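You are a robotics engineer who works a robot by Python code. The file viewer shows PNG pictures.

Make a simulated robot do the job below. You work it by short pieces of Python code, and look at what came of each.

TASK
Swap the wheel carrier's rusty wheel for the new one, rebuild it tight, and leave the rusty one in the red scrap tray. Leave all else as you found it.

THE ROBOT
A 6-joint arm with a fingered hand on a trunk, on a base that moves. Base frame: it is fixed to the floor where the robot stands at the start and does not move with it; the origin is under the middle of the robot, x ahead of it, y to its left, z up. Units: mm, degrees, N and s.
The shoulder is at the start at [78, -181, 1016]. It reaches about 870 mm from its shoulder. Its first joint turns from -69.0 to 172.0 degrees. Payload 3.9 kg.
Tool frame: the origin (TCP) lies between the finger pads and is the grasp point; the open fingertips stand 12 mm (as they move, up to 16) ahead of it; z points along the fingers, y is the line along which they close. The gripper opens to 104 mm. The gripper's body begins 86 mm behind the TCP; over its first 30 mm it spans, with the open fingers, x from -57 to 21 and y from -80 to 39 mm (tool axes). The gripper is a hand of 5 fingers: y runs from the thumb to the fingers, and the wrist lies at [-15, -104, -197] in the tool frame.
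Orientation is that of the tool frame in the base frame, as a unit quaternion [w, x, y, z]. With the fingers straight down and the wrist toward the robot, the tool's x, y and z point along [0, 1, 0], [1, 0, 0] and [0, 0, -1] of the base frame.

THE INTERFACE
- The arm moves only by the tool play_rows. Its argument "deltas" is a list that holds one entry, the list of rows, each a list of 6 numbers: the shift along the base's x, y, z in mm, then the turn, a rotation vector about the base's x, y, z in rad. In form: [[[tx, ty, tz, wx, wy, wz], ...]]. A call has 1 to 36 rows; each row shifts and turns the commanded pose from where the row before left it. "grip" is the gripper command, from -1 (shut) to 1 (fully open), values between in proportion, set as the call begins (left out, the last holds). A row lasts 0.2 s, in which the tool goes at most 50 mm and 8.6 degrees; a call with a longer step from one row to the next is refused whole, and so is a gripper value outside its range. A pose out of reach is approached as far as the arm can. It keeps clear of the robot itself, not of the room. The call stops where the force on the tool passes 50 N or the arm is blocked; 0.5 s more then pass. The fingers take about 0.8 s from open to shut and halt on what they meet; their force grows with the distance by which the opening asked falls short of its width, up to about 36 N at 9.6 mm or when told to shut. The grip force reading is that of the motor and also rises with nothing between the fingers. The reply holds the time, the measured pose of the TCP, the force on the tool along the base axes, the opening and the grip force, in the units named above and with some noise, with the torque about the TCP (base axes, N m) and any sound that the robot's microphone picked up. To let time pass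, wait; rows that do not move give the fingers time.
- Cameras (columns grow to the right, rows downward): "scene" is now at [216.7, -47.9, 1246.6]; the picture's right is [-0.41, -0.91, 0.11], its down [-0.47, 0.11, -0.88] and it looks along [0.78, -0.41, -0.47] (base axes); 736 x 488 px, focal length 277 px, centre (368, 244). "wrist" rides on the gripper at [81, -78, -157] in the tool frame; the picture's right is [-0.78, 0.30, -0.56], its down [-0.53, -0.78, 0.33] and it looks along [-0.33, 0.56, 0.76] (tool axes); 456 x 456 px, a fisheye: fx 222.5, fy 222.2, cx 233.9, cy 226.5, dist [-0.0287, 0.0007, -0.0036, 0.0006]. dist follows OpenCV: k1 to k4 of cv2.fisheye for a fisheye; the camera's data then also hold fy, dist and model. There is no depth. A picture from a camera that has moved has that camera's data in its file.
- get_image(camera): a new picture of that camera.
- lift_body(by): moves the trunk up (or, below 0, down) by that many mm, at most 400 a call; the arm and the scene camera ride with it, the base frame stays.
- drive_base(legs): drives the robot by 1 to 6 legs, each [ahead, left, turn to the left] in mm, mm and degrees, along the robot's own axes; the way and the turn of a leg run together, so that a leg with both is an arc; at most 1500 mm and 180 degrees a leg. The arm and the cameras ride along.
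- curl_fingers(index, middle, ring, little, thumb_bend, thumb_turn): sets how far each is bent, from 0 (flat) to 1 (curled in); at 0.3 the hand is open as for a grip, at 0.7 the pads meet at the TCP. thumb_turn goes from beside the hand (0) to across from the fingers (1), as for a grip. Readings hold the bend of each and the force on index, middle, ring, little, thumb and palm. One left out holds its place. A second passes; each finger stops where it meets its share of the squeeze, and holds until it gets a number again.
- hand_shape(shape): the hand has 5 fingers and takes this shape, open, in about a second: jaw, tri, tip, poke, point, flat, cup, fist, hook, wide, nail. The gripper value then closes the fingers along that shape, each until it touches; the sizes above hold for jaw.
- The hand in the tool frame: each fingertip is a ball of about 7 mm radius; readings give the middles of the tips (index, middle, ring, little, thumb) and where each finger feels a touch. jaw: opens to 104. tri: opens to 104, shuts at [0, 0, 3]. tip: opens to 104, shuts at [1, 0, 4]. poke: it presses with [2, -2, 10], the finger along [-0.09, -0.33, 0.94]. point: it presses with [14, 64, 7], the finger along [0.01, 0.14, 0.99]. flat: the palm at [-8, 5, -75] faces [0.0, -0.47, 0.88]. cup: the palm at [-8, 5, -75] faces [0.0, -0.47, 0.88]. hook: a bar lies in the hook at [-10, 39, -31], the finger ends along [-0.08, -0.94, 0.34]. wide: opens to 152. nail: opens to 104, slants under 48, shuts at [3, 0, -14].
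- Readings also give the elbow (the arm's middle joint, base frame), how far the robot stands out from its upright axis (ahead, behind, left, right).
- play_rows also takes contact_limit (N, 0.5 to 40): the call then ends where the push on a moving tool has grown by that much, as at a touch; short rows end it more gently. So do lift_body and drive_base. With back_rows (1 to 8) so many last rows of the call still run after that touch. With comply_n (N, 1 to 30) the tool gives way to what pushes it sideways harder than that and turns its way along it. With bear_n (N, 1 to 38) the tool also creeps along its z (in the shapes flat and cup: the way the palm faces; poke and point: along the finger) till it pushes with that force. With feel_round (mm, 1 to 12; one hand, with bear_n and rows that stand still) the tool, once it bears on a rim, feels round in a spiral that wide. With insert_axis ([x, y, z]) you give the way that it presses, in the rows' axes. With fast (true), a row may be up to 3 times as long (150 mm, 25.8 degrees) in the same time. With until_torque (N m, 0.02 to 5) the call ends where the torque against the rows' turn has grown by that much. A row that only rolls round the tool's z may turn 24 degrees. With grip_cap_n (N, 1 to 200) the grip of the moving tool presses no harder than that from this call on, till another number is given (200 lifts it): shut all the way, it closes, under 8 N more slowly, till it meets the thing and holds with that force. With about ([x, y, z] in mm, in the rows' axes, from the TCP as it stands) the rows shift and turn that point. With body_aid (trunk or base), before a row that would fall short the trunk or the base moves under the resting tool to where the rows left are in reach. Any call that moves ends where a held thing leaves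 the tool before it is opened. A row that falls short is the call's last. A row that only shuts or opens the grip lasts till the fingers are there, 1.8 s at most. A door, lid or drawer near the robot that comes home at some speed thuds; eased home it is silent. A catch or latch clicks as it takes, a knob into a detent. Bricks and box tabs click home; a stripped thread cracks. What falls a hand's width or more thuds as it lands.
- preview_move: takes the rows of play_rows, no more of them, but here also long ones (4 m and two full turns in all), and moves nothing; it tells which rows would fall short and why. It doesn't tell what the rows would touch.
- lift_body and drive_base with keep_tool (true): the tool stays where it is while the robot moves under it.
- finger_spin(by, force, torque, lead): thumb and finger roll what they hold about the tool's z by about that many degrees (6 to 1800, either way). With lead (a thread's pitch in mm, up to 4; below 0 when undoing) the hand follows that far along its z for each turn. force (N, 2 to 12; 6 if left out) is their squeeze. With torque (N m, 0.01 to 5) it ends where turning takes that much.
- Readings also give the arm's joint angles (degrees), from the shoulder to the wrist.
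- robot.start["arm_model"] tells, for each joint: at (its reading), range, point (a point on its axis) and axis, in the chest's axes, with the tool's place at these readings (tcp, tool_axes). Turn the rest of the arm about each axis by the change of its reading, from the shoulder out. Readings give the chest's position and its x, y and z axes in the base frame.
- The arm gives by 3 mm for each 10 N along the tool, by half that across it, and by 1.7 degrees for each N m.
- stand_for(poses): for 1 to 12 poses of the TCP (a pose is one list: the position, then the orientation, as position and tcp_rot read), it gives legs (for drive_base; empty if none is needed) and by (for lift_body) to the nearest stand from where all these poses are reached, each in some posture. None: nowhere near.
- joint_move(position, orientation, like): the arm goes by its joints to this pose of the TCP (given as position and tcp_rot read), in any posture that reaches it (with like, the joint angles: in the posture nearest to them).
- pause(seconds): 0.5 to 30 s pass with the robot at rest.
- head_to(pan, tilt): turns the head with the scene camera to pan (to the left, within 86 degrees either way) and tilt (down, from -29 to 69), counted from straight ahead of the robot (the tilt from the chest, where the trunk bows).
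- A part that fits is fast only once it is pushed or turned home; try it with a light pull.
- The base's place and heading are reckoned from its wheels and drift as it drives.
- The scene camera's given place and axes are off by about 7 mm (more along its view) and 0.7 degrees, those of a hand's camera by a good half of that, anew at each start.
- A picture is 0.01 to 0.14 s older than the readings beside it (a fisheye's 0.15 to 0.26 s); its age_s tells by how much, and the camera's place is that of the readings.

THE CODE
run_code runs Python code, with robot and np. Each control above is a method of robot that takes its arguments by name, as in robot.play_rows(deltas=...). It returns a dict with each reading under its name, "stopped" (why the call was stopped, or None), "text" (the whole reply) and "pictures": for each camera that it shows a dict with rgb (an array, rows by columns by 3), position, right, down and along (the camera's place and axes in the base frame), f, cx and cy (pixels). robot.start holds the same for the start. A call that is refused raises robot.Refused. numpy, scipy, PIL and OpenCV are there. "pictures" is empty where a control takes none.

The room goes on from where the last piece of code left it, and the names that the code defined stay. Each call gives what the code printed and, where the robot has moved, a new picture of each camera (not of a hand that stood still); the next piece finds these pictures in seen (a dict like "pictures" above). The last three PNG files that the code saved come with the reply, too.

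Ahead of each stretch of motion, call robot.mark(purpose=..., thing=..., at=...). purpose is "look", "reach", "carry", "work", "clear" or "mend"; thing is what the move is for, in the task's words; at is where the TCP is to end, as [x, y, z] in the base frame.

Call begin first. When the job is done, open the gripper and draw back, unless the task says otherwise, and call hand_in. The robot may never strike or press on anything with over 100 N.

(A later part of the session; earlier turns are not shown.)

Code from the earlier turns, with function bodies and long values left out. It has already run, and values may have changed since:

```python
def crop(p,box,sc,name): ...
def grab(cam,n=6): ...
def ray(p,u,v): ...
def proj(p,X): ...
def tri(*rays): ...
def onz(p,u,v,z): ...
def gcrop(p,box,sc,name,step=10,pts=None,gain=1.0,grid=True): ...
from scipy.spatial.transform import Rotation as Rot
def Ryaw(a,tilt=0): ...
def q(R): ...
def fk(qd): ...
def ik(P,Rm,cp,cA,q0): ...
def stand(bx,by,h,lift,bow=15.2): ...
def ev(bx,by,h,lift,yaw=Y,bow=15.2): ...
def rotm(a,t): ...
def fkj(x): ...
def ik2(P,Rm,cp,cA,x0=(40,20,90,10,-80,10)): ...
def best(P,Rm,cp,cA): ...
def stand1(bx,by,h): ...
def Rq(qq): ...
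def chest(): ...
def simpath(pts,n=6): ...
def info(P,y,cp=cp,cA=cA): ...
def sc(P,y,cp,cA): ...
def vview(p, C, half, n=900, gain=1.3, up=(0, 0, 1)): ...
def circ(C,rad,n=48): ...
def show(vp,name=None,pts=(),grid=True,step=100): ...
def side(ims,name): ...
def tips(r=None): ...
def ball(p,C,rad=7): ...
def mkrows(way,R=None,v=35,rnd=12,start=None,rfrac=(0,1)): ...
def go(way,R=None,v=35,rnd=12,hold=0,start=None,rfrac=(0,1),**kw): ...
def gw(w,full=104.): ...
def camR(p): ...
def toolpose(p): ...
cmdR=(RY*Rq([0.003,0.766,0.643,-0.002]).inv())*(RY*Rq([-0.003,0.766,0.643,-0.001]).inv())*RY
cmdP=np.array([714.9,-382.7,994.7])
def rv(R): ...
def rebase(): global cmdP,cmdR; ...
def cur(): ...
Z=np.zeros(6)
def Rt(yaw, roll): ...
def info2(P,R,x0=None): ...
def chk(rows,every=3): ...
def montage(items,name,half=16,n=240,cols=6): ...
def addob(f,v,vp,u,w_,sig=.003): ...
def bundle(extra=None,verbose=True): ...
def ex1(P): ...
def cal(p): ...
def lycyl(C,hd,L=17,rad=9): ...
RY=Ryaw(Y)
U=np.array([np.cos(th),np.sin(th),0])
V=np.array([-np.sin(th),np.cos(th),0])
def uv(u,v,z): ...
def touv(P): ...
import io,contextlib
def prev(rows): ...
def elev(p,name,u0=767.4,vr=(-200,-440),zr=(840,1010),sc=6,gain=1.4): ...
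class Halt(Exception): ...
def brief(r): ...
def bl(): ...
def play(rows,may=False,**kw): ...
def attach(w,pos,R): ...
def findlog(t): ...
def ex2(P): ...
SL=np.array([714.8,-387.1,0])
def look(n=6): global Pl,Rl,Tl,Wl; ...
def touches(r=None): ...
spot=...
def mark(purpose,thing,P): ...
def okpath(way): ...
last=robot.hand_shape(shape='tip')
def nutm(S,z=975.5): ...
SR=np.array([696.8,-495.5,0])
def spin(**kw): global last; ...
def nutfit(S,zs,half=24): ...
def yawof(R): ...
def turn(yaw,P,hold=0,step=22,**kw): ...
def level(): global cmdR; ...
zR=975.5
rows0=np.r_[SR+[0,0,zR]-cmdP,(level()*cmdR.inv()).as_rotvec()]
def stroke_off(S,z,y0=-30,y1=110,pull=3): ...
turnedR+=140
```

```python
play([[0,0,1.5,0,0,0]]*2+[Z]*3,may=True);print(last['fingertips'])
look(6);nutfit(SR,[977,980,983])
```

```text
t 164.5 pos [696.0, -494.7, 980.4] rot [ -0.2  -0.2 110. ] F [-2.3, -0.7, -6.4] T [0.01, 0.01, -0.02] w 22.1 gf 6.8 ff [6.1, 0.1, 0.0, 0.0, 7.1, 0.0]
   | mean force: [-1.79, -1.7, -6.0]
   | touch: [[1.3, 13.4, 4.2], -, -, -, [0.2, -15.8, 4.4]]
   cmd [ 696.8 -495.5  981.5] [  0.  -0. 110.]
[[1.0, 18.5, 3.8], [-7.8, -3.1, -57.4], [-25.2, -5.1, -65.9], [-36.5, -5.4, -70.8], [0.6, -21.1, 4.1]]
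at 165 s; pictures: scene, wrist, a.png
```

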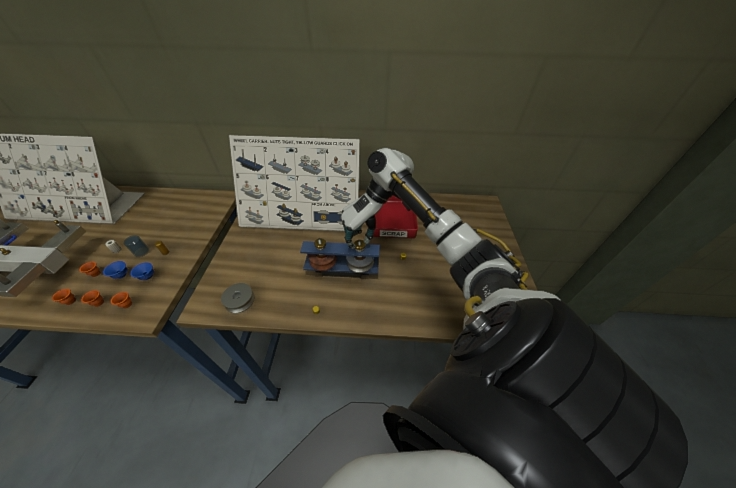

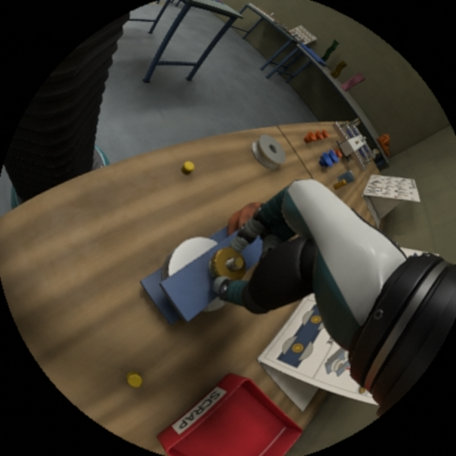

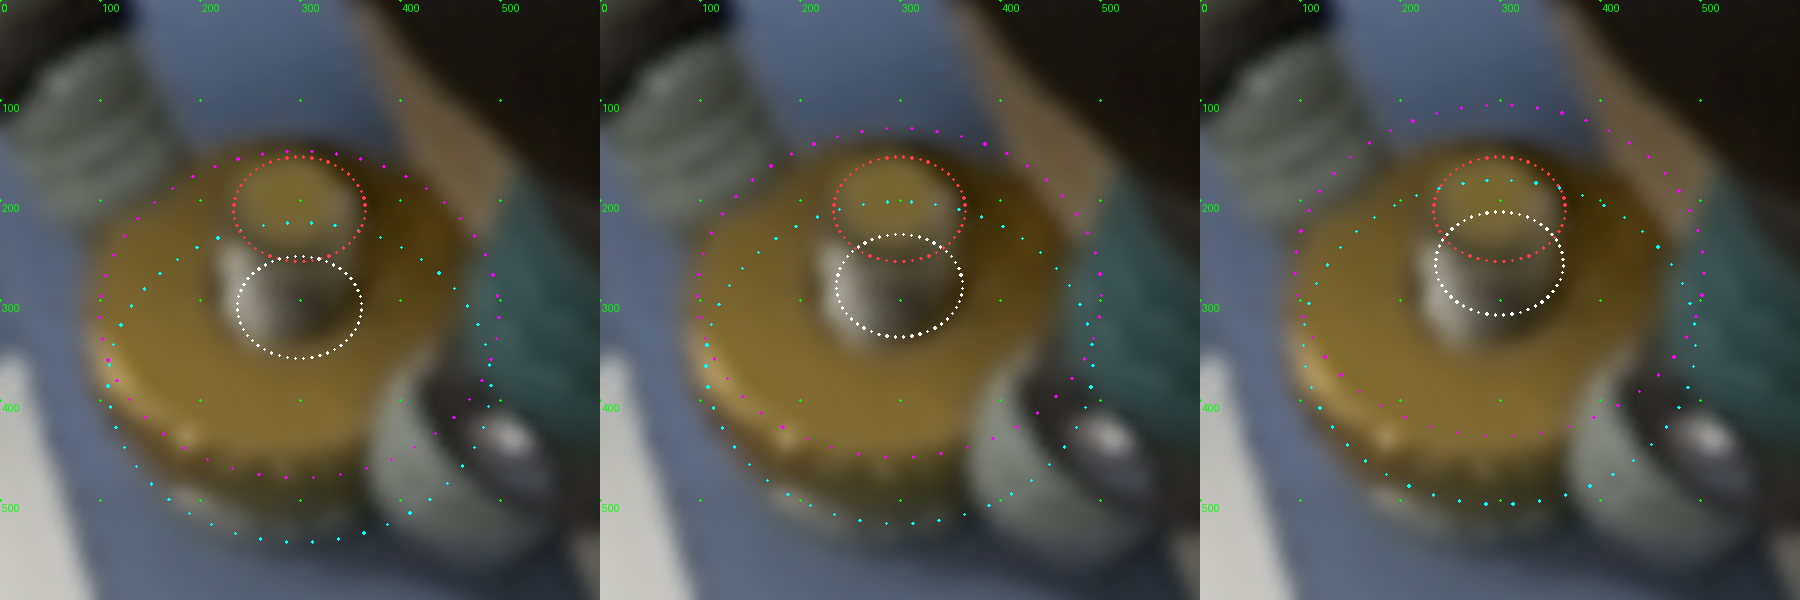

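```python
def quiet(f,*a,**k):
    b=io.StringIO()
    try:
        with contextlib.redirect_stdout(b): return f(*a,**k)
    except Exception:
        print(b.getvalue());raise
def stroke_off(S,z,y0=-35,y1=115,pull=5):
    play([[0,0,-1.5,0,0,0]],grip=gw(40),may=True)
    turn(y0,S+[0,0,z])
    play([Z]*1,grip=-1,grip_cap_n=7);z0=last['position'][2];tc=last.get('touch')
    r=turn(y1,S+[0,0,z+pull],hold=3,may=True)
    return r,z0,tc
for i in range(6):
    z=973.5+turnedR/360*1.5
    r,z0,tc=quiet(stroke_off,SR,z);turnedR+=150
    print(turnedR,'z',z0,r['position'],'F',r.get('mean force'),'T',r['torque'],'w',r['grip_width'],r['touch'],r['stopped'],r.get('heard'))
    if r['stopped'] or r['mean force'][2]>-2: break
look(6);nutfit(SR,[978,981,984])
```

```text
765 z 976.1 [697.0, -495.2, 979.0] F [-2.17, -1.04, -5.55] T [0.0, -0.03, -0.01] w 23.6 [[-0.1, 14.4, 3.7], None, None, None, [-0.7, -14.7, 2.5]] None None
915 z 976.7 [697.2, -495.7, 980.8] F [-1.79, -0.91, -5.53] T [0.03, 0.03, -0.04] w 23.1 [[0.1, 13.8, 4.5], None, None, None, [0.6, -16.5, 2.9]] None None
1065 z 978.9 [696.3, -495.0, 980.5] F [-3.24, -0.14, -2.66] T [0.01, 0.03, -0.05] w 22.6 [[0.4, 14.3, 3.2], None, None, None, [0.8, -14.9, 3.4]] None None
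1215 z 978.1 [697.2, -496.4, 982.5] F [-0.56, -1.98, -5.66] T [0.04, 0.0, -0.04] w 22.7 [[-0.5, 15.2, 3.8], None, None, None, [0.5, -13.7, 3.1]] None None
1365 z 978.6 [697.4, -496.4, 982.6] F [1.5, -0.83, -3.82] T [0.03, 0.02, -0.01] w 25.1 [[0.0, 15.3, 4.3], None, None, None, [-0.1, -14.7, 2.7]] None None
1515 z 980.1 [696.9, -494.2, 987.1] F [0.08, -0.78, -0.82] T [0.01, 0.01, 0.04] w 27.7 [[-1.5, 14.0, 4.2], None, None, None, [0.6, -15.1, 3.4]] None None
at 210 s; pictures: scene, wrist, a.png
```

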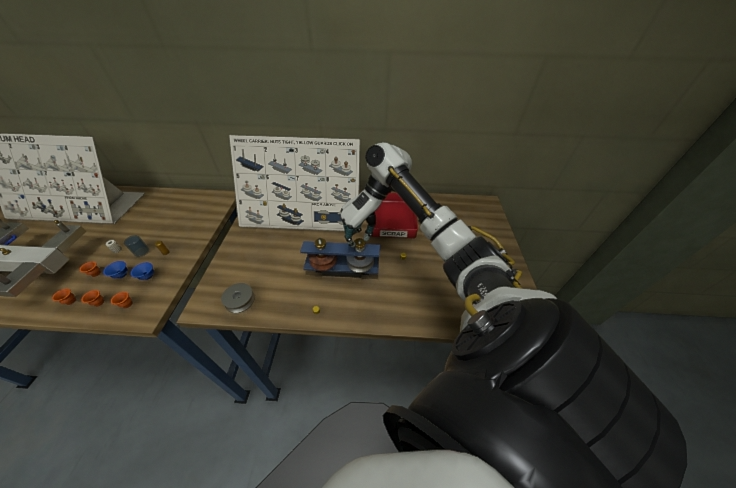

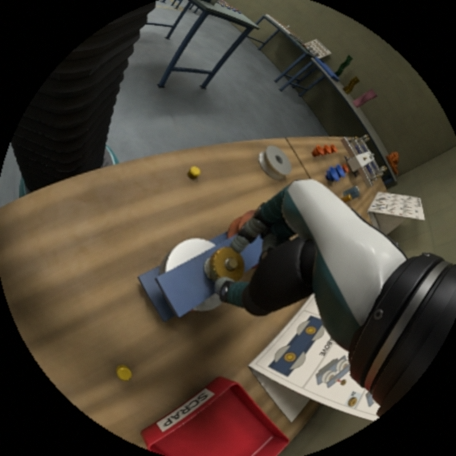

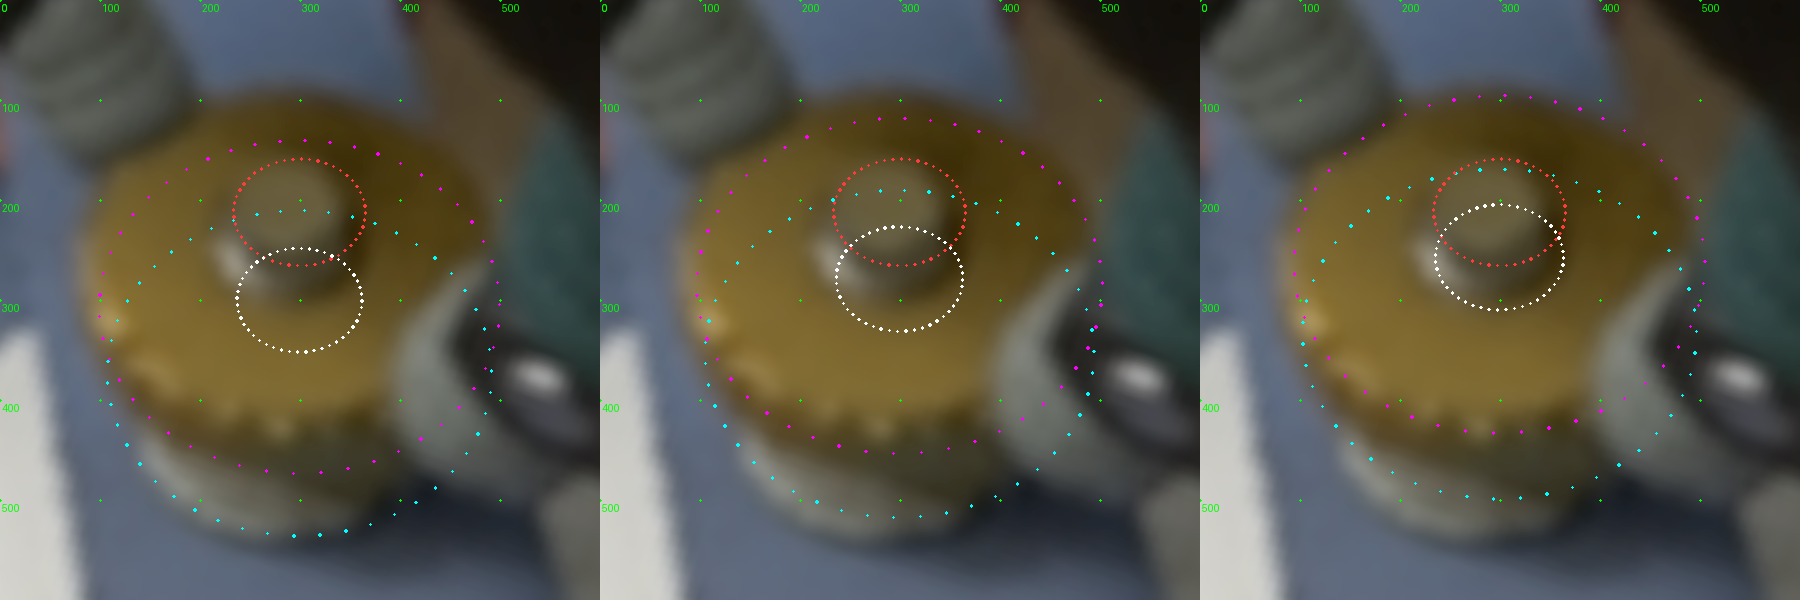

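```python
spot['nR']=uv(655,-485,0);spot['nL']=uv(655,-365,0)
P=spot['nR'];mark('carry','right nut',P+[0,0,866])
play([[0,0,4,0,0,0]]*6,contact_limit=4)
look(3);show(vview(Wl,Pl,45),'a.png',bl())
rows=mkrows([cmdP+[0,0,6],uv(715,-360,1012),uv(680,-390,950),uv(660,-470,905),P+[0,0,876]],RY,v=30,rnd=25,rfrac=(0.02,.75));chk(rows,0)
play(rows);print(last['fingertips'])
```

```text
t 212.0 pos [698.2, -495.4, 1008.6] rot [ -0.2  -0.2 115. ] F [-1.1, 1.3, -0.8] T [-0.01, 0.0, -0.05] w 25.1 gf 6.9 ff [5.9, 0.0, 0.0, 0.1, 5.3, 0.1]
   | touch: [[-0.1, 13.8, 3.6], -, -, -, [-0.5, -14.2, 4.8]]
   cmd [ 696.8 -495.5 1008.2] [  0.  -0. 115.]
rows 34 margin 13 sv 22 end [-32.  34. 122.  -7. -72.  72.]
t 213.8 pos [687.0, -492.6, 1016.1] rot [-1.000e-01  5.000e-01  1.051e+02] F [-0.9, -0.2, 0.1] T [0.01, -0.02, 0.01] w 8.0 gf 0.1 ff [0.0, 0.1, 0.0, 0.0, 0.1, 0.1]
   | heard: thud
   | stopped in row 7: the held thing left the tool; the commanded pose is now the measured one
   cmd [ 687.  -492.6 1016.1] [-9.0000e-02  4.7000e-01  1.0506e+02]
Traceback (most recent call last):
  File "code65", line 7, in <module>
    play(rows);print(last['fingertips'])
    ~~~~^^^^^^
  File "code47", line 7, in play
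    r=_play(rows,may,**kw)
  File "code45", line 12, in play
    if last['stopped'] and not may: raise Halt(last['stopped'])
                                    ^^^^^^^^^^^^^^^^^^^^^^^^^^^
Halt: stopped in row 7: the held thing left the tool; the commanded pose is now the measured one
at 214 s; pictures: scene, wrist, a.png
```

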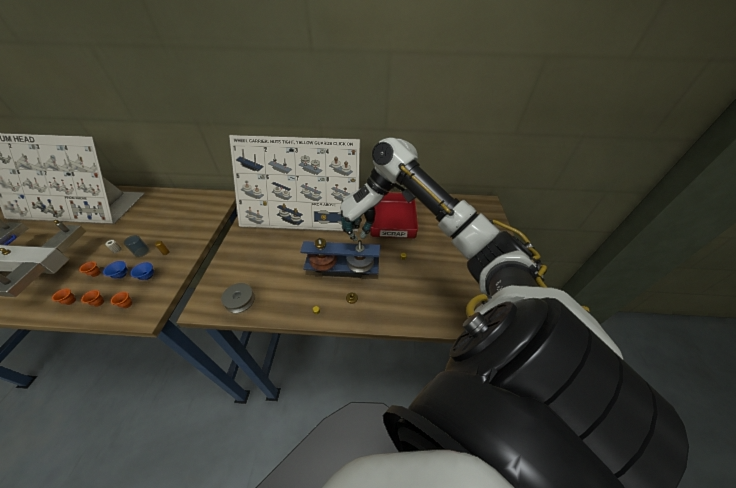

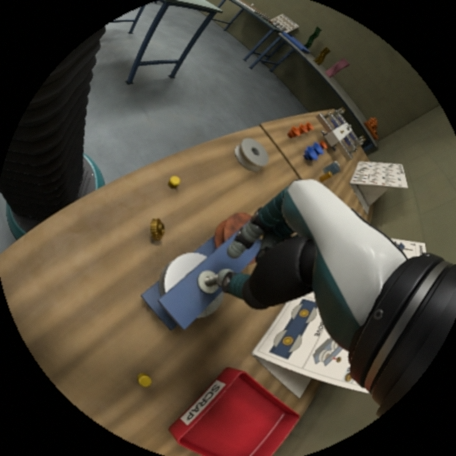

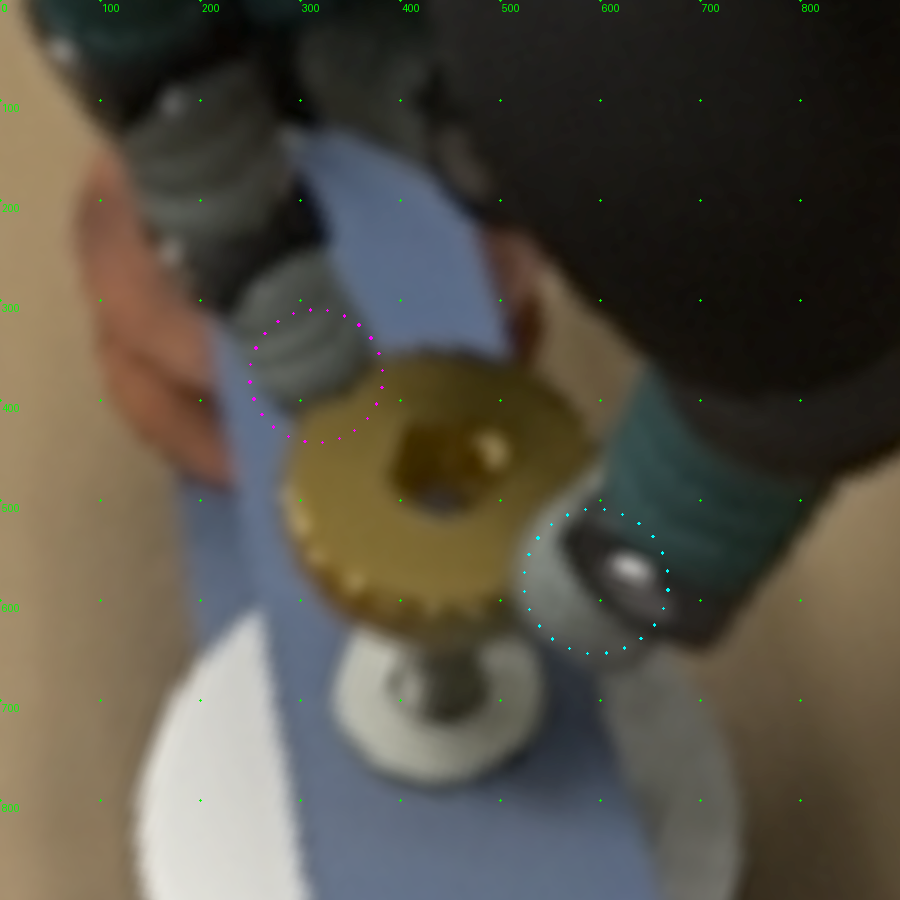

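```python
last=robot.pause(seconds=1.5);brief(last);rebase()
look(8);Sl=cal(grab('scene',8))
X=onz(Sl,352,298,858);print(X,touv(X))
side([show(vview(Wl,X,70)),show(vview(Sl,X,70,gain=1.5))],'a.png')
```

```text
t 215.5 pos [686.6, -492.7, 1016.2] rot [-1.000e-01  5.000e-01  1.051e+02] F [-0.3, -0.4, -0.8] T [0.05, 0.0, -0.03] w 0.0 gf 6.9 ff [0.1, 0.0, 0.0, 0.1, 0.1, 0.1]
   | mean force: [0.11, 0.13, 0.22]
[ 598.63965502 -464.01323016  858.        ] [ 667.  -358.8  858. ]
at 218 s; pictures: scene, wrist, a.png
```

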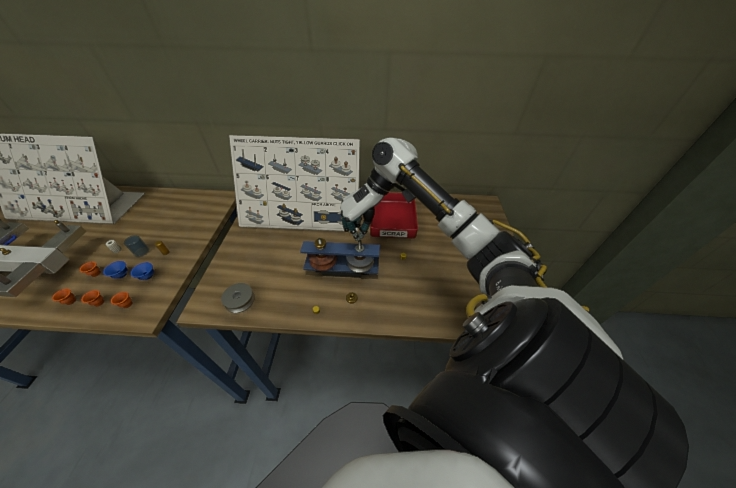

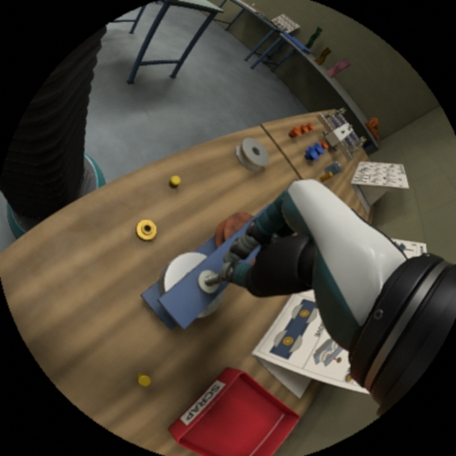

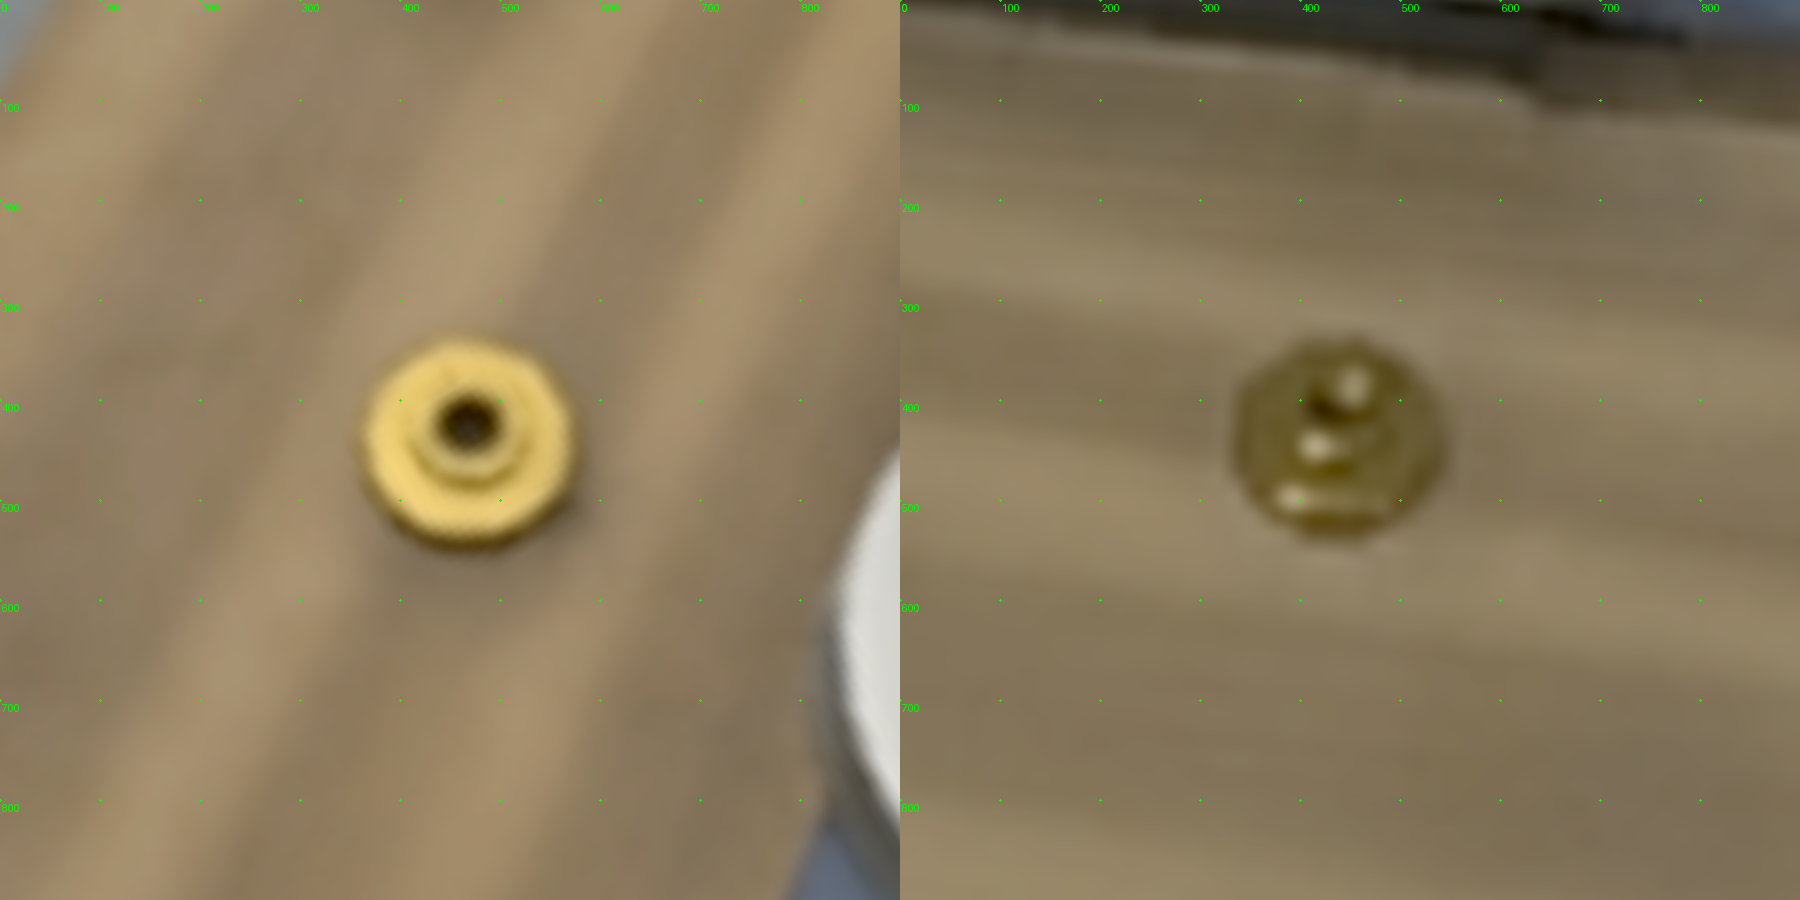

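```python
vw_=vview(Wl,X,70);vs2=vview(Sl,X,70)
NR=onz(vw_,468,422,864.5);print(NR,touv(NR),touv(onz(vw_,467,438,860.5)),touv(onz(vs2,437,420,860.5)))
cp,cA=chest()
for yaw in(-40,-20,0,20,40,60,80):
    print('pick',yaw,[info2(NR*[1,1,0]+[0,0,861],Rt(yaw,r_))[:3] for r_ in(-35,-45)])
for u,v in((660,-330),(660,-365),(690,-340)):
    for yaw in(50,65,80,95,110):
        print('place',u,v,yaw,info2(uv(u,v,868),Rt(yaw,70))[:3])
```

```text
[ 600.91475974 -461.46877709  864.5       ] [ 668.8 -356.   864.5] [ 669.1 -356.9  860.5] [ 670.5 -356.3  860.5]
pick -40 [(array([-18.,   5., 107., -34., -55., 104.]), 28, 105), (array([-22.,   7., 104., -41., -42., 120.]), 30, 80)]
pick -20 [(array([-22.,  16., 110., -14., -45.,  88.]), 34, 108), (array([-26.,  18., 106., -18., -30., 101.]), 38, 74)]
pick 0 [(array([-24.,  29., 110.,  13., -36.,  67.]), 34, 109), (array([-27.,  31., 107.,  20., -23.,  68.]), 37, 75)]
pick 20 [(array([-22.,  41., 108.,  48., -33.,  36.]), 36, 76), (array([-23.,  45., 104.,  72., -26.,  23.]), 40, 51)]
pick 40 [(array([-14.,  47., 100.,  80., -44.,   0.]), 44, 78), (array([-10.,  47.,  91.,  99., -47., -11.]), 53, 80)]
pick 60 [(array([ -0.,  43.,  87.,  90., -67., -23.]), 48, 89), (array([  6.,  42.,  75.,  97., -75., -27.]), 40, 79)]
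pick 80 [(array([ 14.,  37.,  72.,  84., -90., -41.]), 25, 79), (array([ 23.,  34.,  56.,  85., -98., -44.]), 17, 56)]
place 660 -330 50 (array([-14.,  -6.,  87., -92., -38.,  20.]), 17, 75)
place 660 -330 65 (array([-20.,   2.,  92., -90., -23.,  22.]), 25, 47)
place 660 -330 80 (array([ -24.,   14.,   94., -100.,  -11.,   39.]), 37, 26)
place 660 -330 95 (array([-26.,  11., 109.,  23.,  -9., -91.]), 34, 46)
place 660 -330 110 (array([ -28.,   31.,  112.,   80.,  -12., -132.]), 32, 24)
place 660 -365 50 (array([-18.,  -2.,  90., -89., -38.,  21.]), 21, 74)
place 660 -365 65 (array([-24.,   7.,  94., -90., -24.,  26.]), 30, 48)
place 660 -365 80 (array([ -28.,   21.,   95., -104.,  -13.,   50.]), 38, 33)
place 660 -365 95 (array([-30.,  16., 101., -18.,   4., -46.]), 36, 29)
place 660 -365 110 (array([ -33.,   43.,  112.,  110.,   -5., -153.]), -50, 0)
place 690 -340 50 (array([-12.,  -1.,  85., -87., -38.,  19.]), 22, 73)
place 690 -340 65 (array([-18.,   6.,  90., -85., -23.,  21.]), 29, 45)
place 690 -340 80 (array([-22.,  19.,  91., -99., -10.,  44.]), 42, 25)
place 690 -340 95 (array([-24.,  17., 106.,  24.,  -7., -86.]), 38, 40)
place 690 -340 110 (array([ -26.,   38.,  108.,   99.,  -10., -144.]), 28, 14)
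at 218 s; pictures: none, as the robot has not moved
```

```python
NR=uv(669.2,-356.5,0)
# rough hand hull in the tool frame: (point, radius)
HULL=[((0,24,4),7),((0,-25,3),8),((2,38,-22),9),((5,42,-50),11),((3,-38,-22),10),((8,-50,-55),15),((-10,35,-30),9),((-28,35,-33),9),((-46,32,-45),9),((-9,-4,-47),7),((-25,-7,-55),7),((-36,-8,-62),7),((81,-78,-157),28),((-15,-104,-197),48)]+[((x,y,z),0) for x in(-58,24) for y in(-80,39) for z in(-90,-125)]
def clear(P,R,skip=2):
    out=[]
    for c,rr in HULL[skip:]:
        u,v,z=touv(P+R.apply(c))
        d1=max(z-851,567-u)-rr if (u<567 and z<851) else (np.hypot(max(567-u,0),max(z-851,0))-rr)
        dq=np.array([max(727-u,0,u-807),max(-430-v,0,v+208),max(z-992,0)]);d2=np.linalg.norm(dq)-rr
        out.append((d1,d2))
    out=np.array(out);return out.min(0).round(0),out.argmin(0)+skip
Rk=Rt(-15,-40);Pk=NR+[0,0,858]-Rk.apply([0,0,3.5]);print(clear(Pk,Rk))
Rp=Rt(55,70);Pp=uv(670,-385,868);print(clear(Pp,Rp))
def scan(rows,P=None,R=None):
    if P is None:P,R=cur()
    o=[]
    for d in rows:
        P=P+d[:3];R=Rot.from_rotvec(d[3:])*R;o.append(clear(P,R)[0])
    return np.array(o).min(0)
r1=mkrows([uv(700,-355,1010),uv(669,-360,940),Pk-Rk.apply([0,0,30])],Rk,v=30,rnd=30,rfrac=(0,.9));chk(r1,0);print(prev(r1).split('\n')[0][:120],scan(r1))
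sv_=(cmdP,cmdR);cmdP,cmdR=Pk,Rk
r2=mkrows([Pk+[0,0,45],Pp+[0,0,45],Pp+[0,0,12]],Rp,v=30,rnd=15,rfrac=(.1,.9));print(len(r2),scan(r2));cmdP,cmdR=sv_
def merge(rows,k):
    o=[]
    for i in range(0,len(rows),k):
        R=Rot.identity()
        for d in rows[i:i+k]:R=Rot.from_rotvec(d[3:])*R
        o.append(np.r_[np.sum([d[:3] for d in rows[i:i+k]],0),R.as_rotvec()])
    return o
allr=merge(r1,3)+[np.r_[Rk.apply([0,0,30]),0,0,0]]+merge(r2,2)+[np.array([0,0,-12,0,0,0.])]
chk(allr,0);print(prev(allr).split('\n')[0][:200])
```

```text
(array([6., 8.]), array([8, 3]))
(array([12., 51.]), array([4, 2]))
rows 28 margin -41 sv 2 end [-30.  58. 115. 182.  38. -63.]
would fall short: row 13, 20, 21, 22, 23, 24, 25, 27 (row 13: joint 4 at its end (1 is at the shoulder); short by 9.0 mm [29. -9.]
31 [6. 8.]
rows 28 margin -43 sv 2 end [ -23.   13.  115.  127.   43. -188.]
would fall short: row 7, 8, 9, 10, 11, 12, 13, 14, 15, 16, 17, 18, 19, 20, 21, 22, 23, 24, 25, 26, 27, 28 (row 7: joint 1 at its end (1 is at the shoulder); short by 26.0 mm and 16.0 degrees; another
at 218 s; pictures: scene, wrist
```

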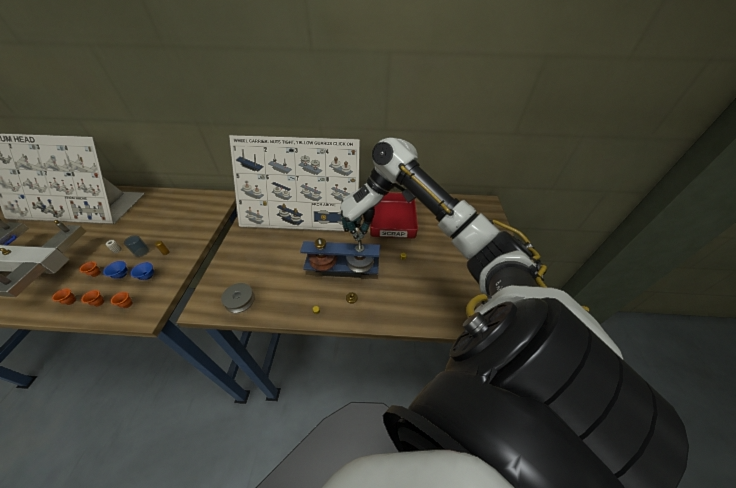

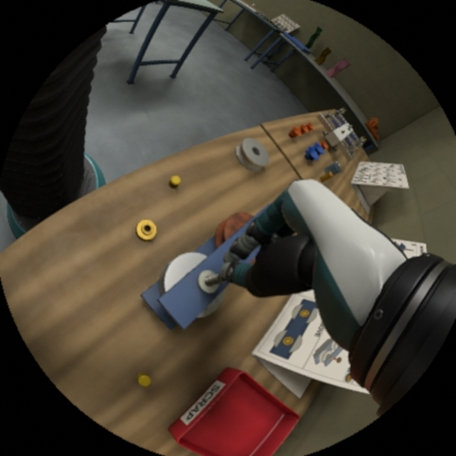

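```python
from scipy.ndimage import gaussian_filter1d
def mkpath(way,v=30,dmax=7.5,sm=.06,start=None):
    P0,Ra=start if start is not None else cur();Ps=[P0]+[np.array(w[0],float) for w in way];Rs=[Ra]+[w[1] for w in way]
    cost=[max(np.linalg.norm(Ps[i+1]-Ps[i])/v,np.degrees((Rs[i+1]*Rs[i].inv()).magnitude())/dmax,1e-3) for i in range(len(way))]
    L=np.r_[0,np.cumsum(cost)];n=int(np.ceil(L[-1]))+4
    t=(np.arange(-2,n-1))/(n-4)*L[-1]
    Q=np.stack([np.interp(t,L,np.array(Ps)[:,k]) for k in range(3)],1)
    from scipy.spatial.transform import Slerp
    Rr=Slerp(L,Rot.concatenate(Rs))(np.clip(t,0,L[-1]));qq=Rr.as_quat()
    for i in range(1,len(qq)):
        if qq[i]@qq[i-1]<0:qq[i]*=-1
    def smo(A):
        B=A.copy();B[1:-1]=(A[:-2]+2*A[1:-1]+A[2:])/4;return B
    Q=smo(Q);Rr=Rot.from_quat(smo(qq))
    rows=[np.r_[Q[i+1]-Q[i],(Rr[i+1]*Rr[i].inv()).as_rotvec()] for i in range(len(Q)-1)]
    return [x for x in rows if np.abs(x).max()>1e-7]
r1=mkpath([(uv(730,-325,1016),Ryaw(50)),(uv(680,-340,960),Ryaw(-5)),(uv(671,-372,900),Rt(-15,-25)),(Pk-Rk.apply([0,0,28]),Rk)]);chk(r1,0);print(prev(r1).split('\n')[0][:120],scan(r1))
r2=mkpath([(Pk+[0,0,25],Rk),(uv(680,-365,905),Rt(0,0)),(uv(672,-385,905),Rt(45,55)),(Pp+[0,0,14],Rp)],start=(Pk,Rk));print(len(r2),scan(r2,Pk,Rk))
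allr=merge(r1,2)+[np.r_[Rk.apply([0,0,28]),0,0,0]]+merge(r2,2)+[np.array([0,0,-14,0,0,0.])]
chk(allr,0);print(prev(allr).split('\n')[0][:200])
```

```text
rows 23 margin 22 sv 61 end [-30.  27. 113.  -9. -36.  96.]
every row is in reach [27. -6.]
21 [12. -3.]
rows 25 margin 21 sv 61 end [-22.   4.  93. -86. -33.  23.]
would fall short: row 20, 21, 22, 23, 24, 25 (row 20: the arm would meet the robot's body; short by 2.0 mm and 7.0 degrees; another posture of the arm reaches the last pose; with body_aid the robot lo
at 218 s; pictures: scene, wrist
```

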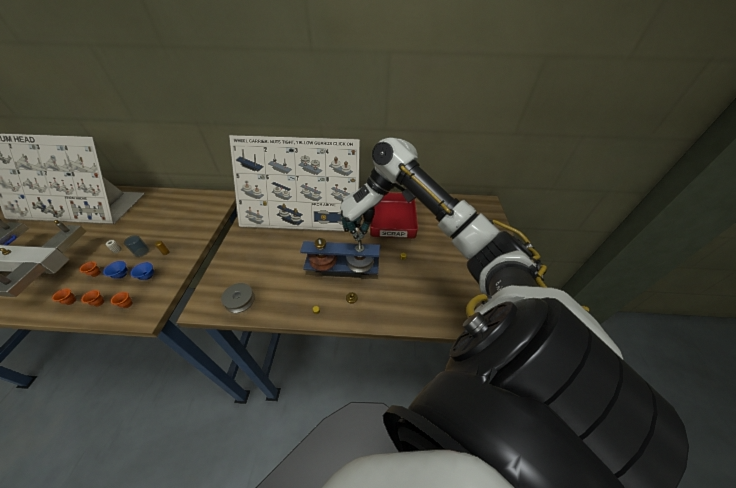

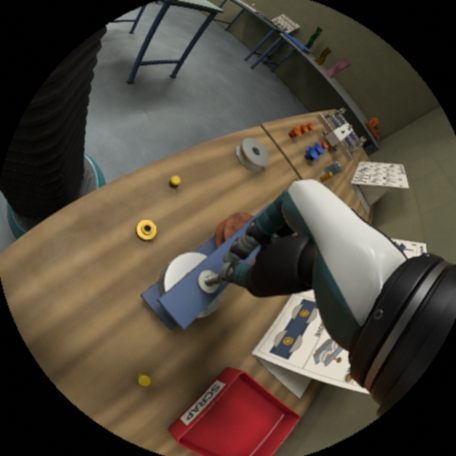

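```python
BOX=[(727,807,-430,-208,930),(747,787,-430,-208,957),(751,783,-391,-246,992)]
def clear(P,R,skip=2):
    out=[]
    for c,rr in HULL[skip:]:
        u,v,z=touv(P+R.apply(c))
        d1=np.hypot(max(567-u,0),max(z-851,0))-rr
        d2=min(np.linalg.norm([max(a-u,0,u-b),max(c0-v,0,v-c1),max(z-h,0)]) for a,b,c0,c1,h in BOX)-rr
        out.append((d1,d2))
    out=np.array(out);return out.min(0).round(0),out.argmin(0)+skip
r1=mkpath([(uv(725,-325,1016),Ryaw(50)),(uv(668,-350,965),Ryaw(-5)),(uv(664,-374,900),Rt(-15,-25)),(Pk-Rk.apply([0,0,28]),Rk)]);chk(r1,0);print(prev(r1).split('\n')[0][:120],scan(r1))
for yaw,(u,v) in[(65,(672,-395)),(70,(672,-385)),(62,(675,-410))]:
    Rp=Rt(yaw,70);Pp=uv(u,v,868)
    r2=mkpath([(Pk+[0,0,25],Rk),(uv(668,-385,905),Rt(10,0)),(uv(u,v,905),Rt(yaw-8,50)),(Pp+[0,0,14],Rp)],start=(Pk,Rk));print(len(r2),scan(r2,Pk,Rk))
    allr=merge(r1,2)+[np.r_[Rk.apply([0,0,28]),0,0,0]]+merge(r2,2)+[np.array([0,0,-14,0,0,0.]),np.r_[-8*np.array([np.cos(np.radians(yaw-90)),np.sin(np.radians(yaw-90)),0]),0,0,0]]
    chk(allr,0);print(prev(allr).split('\n')[0][:150])
```

```text
rows 23 margin 19 sv 59 end [-30.  27. 113.  -9. -36.  96.]
every row is in reach [27. 10.]
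21 [12.  7.]
rows 26 margin 19 sv 45 end [-27.  11.  96. -89. -25.  30.]
every row is in reach
22 [12.  7.]
rows 26 margin 19 sv 37 end [-28.  14.  95. -92. -21.  34.]
every row is in reach
21 [12.  7.]
rows 26 margin 19 sv 51 end [-28.  12.  96. -87. -28.  30.]
every row is in reach
at 218 s; pictures: scene, wrist
```

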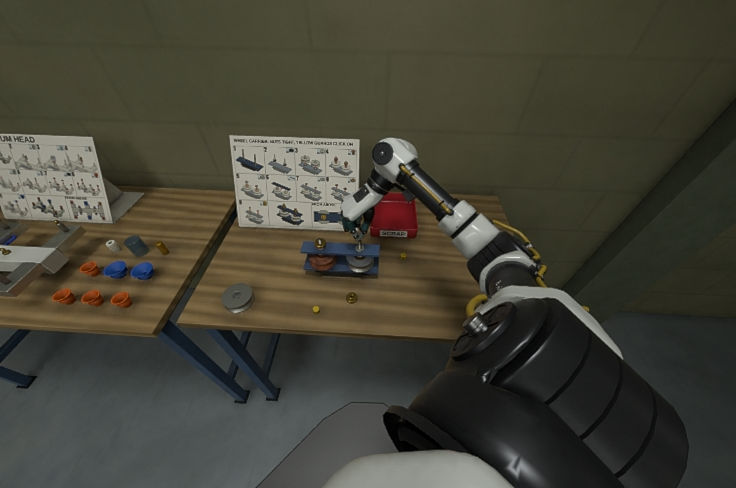

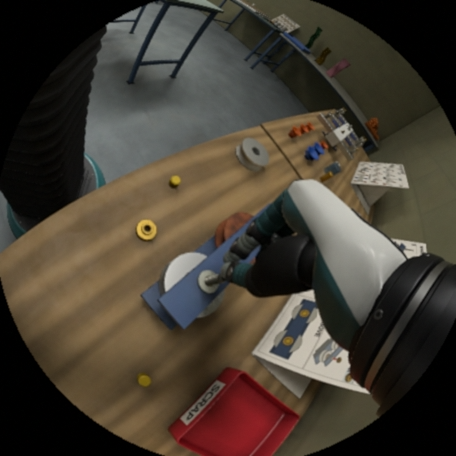

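```python
mark('mend','right nut',Pk)
last=robot.hand_shape(shape='nail');brief(last);print(last['fingertips'])
play(r1+[Z]*2,grip=gw(44));print(last['fingertips'],last['bend'])
look(8);Sl=cal(grab('scene',8))
def nutup(S,z0=850.5): return [circ(S+[0,0,z0],16),circ(S+[0,0,z0+10],16),circ(S+[0,0,z0+14],8.5)]
side([show(vview(Wl,NR+[0,0,870],55),None,nutup(NR)+bl()),show(vview(Sl,NR+[0,0,870],90,gain=1.6))],'a.png')
```

```text
t 218.4 pos [686.6, -492.7, 1016.2] rot [-1.000e-01  5.000e-01  1.051e+02] F [0.0, 0.2, -0.1] T [0.01, 0.0, 0.01] w 93.7 gf 0.0 ff [0.1, 0.0, 0.1, 0.1, 0.0, 0.0]
[[-0.7, 51.5, 4.7], [-8.8, -4.1, -46.4], [-24.9, -8.5, -58.2], [-36.6, -8.8, -63.9], [0.4, -53.1, 3.7]]
t 224.6 pos [596.4, -481.2, 882.7] rot [ 39.7  -5.4 -14.6] F [0.6, -0.3, 0.3] T [-0.01, -0.06, -0.02] w 44.1 gf 0.0 ff [0.0, 0.0, 0.1, 0.0, 0.0, 0.0]
   | mean force: [0.11, -0.05, -0.17]
   cmd [ 595.9 -481.6  882.1] [ 39.77  -5.24 -14.38]
[[1.4, 28.6, -14.3], [-8.8, -4.1, -46.4], [-24.7, -7.2, -55.2], [-35.7, -8.2, -62.6], [1.1, -29.3, -15.4]] [0.62, 0.93, 0.95, 0.96, 0.4, 1.0]
at 225 s; pictures: scene, wrist, a.png
```

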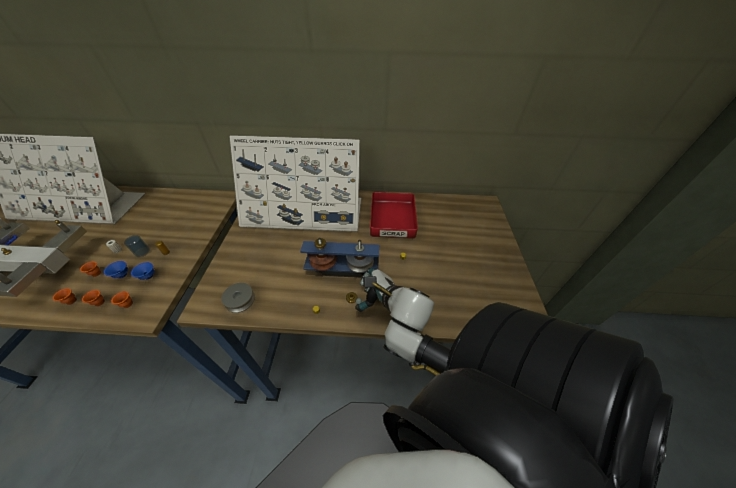

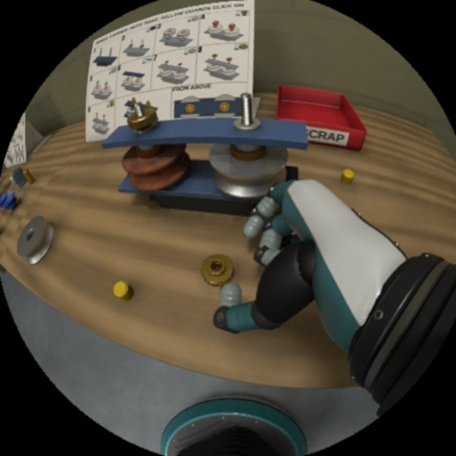

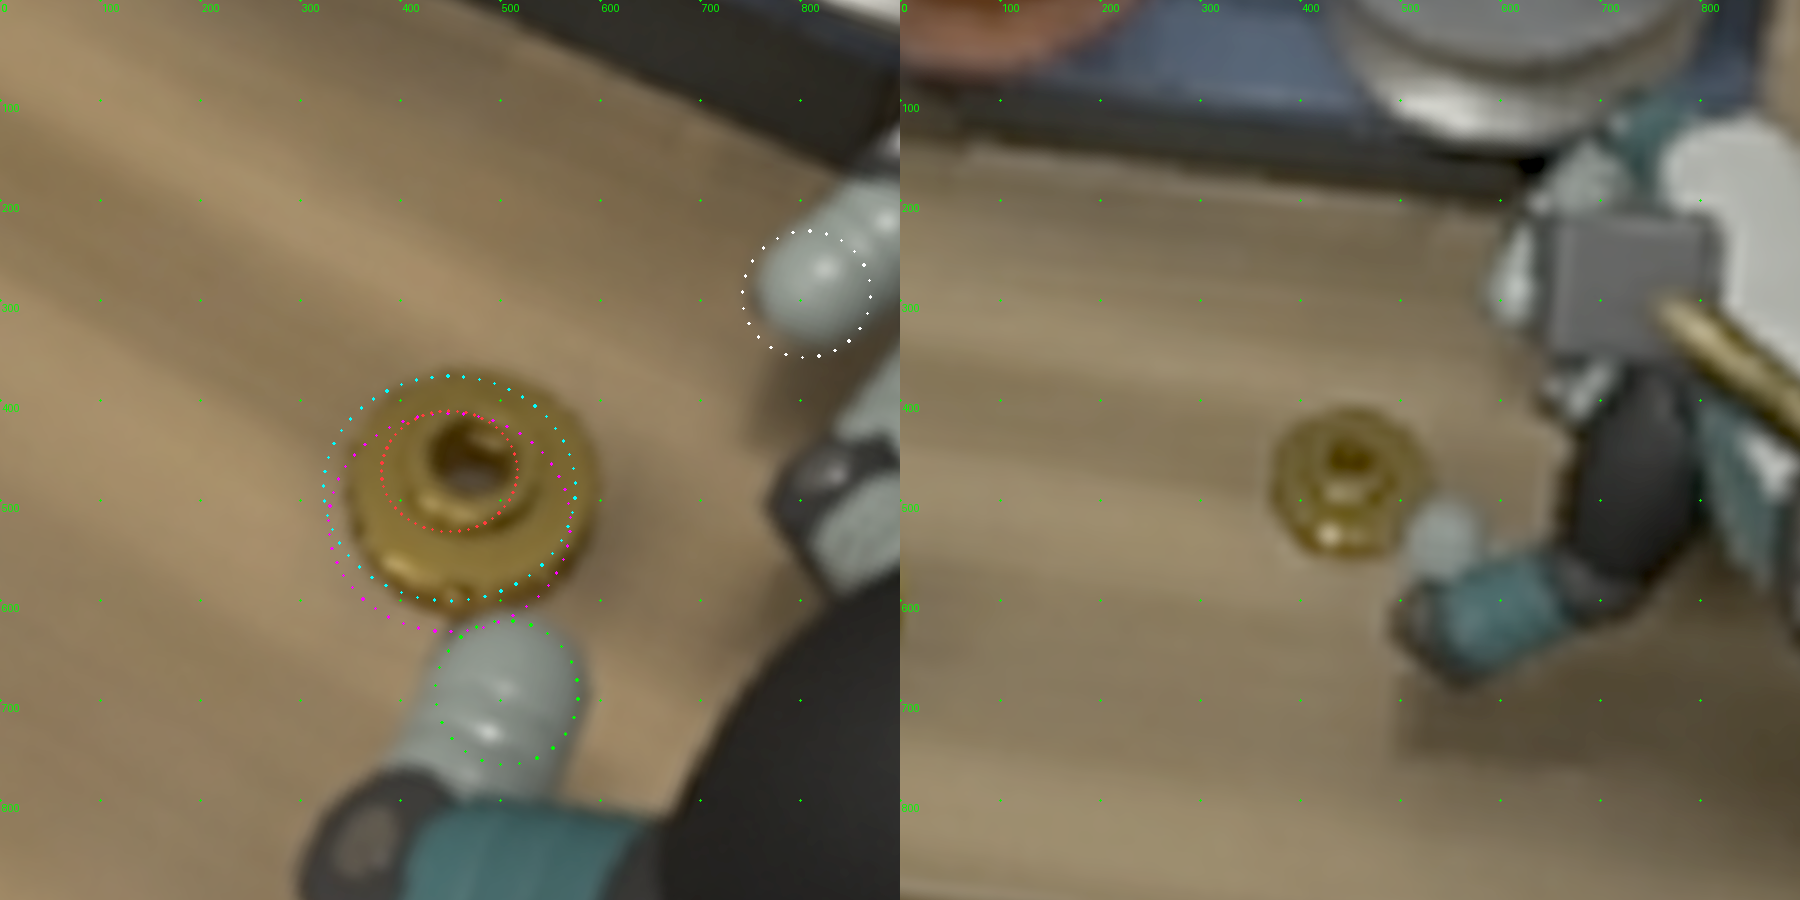

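```python
vv_=vview(Wl,NR+[0,0,870],55);Xn=onz(vv_,473,482,860.5);print(touv(Xn));NR=Xn*[1,1,0]
go(cmdP-18*U,Rk,v=14)
last=robot.hand_shape(shape='tip');brief(last)
Pk=NR+[0,0,857.5]-Rk.apply([0.2,-0.6,3.5])
play([Z]*2,grip=gw(46))
go([Pk+[0,0,22]-6*V,Pk+[0,0,5]],Rk,v=12,hold=2);print(last['fingertips'])
look(8);Sl=cal(grab('scene',8))
side([show(vview(Wl,NR+[0,0,860],45),None,nutup(NR)+bl()),show(vview(Sl,NR+[0,0,860],70,gain=1.6),None,nutup(NR)+[ball(Sl,Tl[0]),ball(Sl,Tl[4])])],'a.png');print(Rl.inv().apply(NR+[0,0,Tl[[0,4],2].mean()]-Pl))
```

```text
[ 671.1 -358.9  860.5]
t 225.3 pos [579.6, -477.6, 881.7] rot [ 39.6  -5.5 -14.6] F [-0.4, 0.4, 0.2] T [0.03, -0.03, 0.03] w 44.1 gf 0.1 ff [0.0, 0.1, 0.0, 0.0, 0.0, 0.1]
   cmd [ 578.2 -478.6  882.1] [ 39.77  -5.24 -14.38]
t 226.2 pos [579.9, -479.0, 882.5] rot [ 39.6  -5.5 -14.6] F [-0.5, 0.5, 0.7] T [0.03, 0.01, 0.02] w 95.2 gf 0.1 ff [0.0, 0.0, 0.0, 0.0, 0.1, 0.0]
t 228.1 pos [579.8, -479.1, 882.5] rot [ 39.6  -5.5 -14.6] F [0.9, 0.0, -0.1] T [-0.02, -0.02, 0.01] w 45.0 gf 0.1 ff [0.1, 0.0, 0.0, 0.0, 0.0, 0.0]
   | mean force: [0.14, 0.21, -0.01]
   cmd [ 578.2 -478.6  882.1] [ 39.77  -5.24 -14.38]
t 229.8 pos [604.3, -466.8, 864.7] rot [ 39.6  -5.5 -14.6] F [0.5, -0.1, -0.2] T [0.03, 0.0, 0.0] w 45.1 gf 0.0 ff [0.1, 0.1, 0.1, 0.0, 0.1, 0.0]
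   | mean force: [-0.14, -0.24, 0.12]
   cmd [ 602.6 -467.2  865.1] [ 39.77  -5.24 -14.38]
[[0.5, 30.0, 4.5], [-8.8, -4.1, -46.4], [-24.7, -7.2, -55.2], [-35.7, -8.2, -62.6], [0.4, -31.2, 2.6]]
[-0.33856156 -2.16068868  2.88506971]
at 230 s; pictures: scene, wrist, a.png
```

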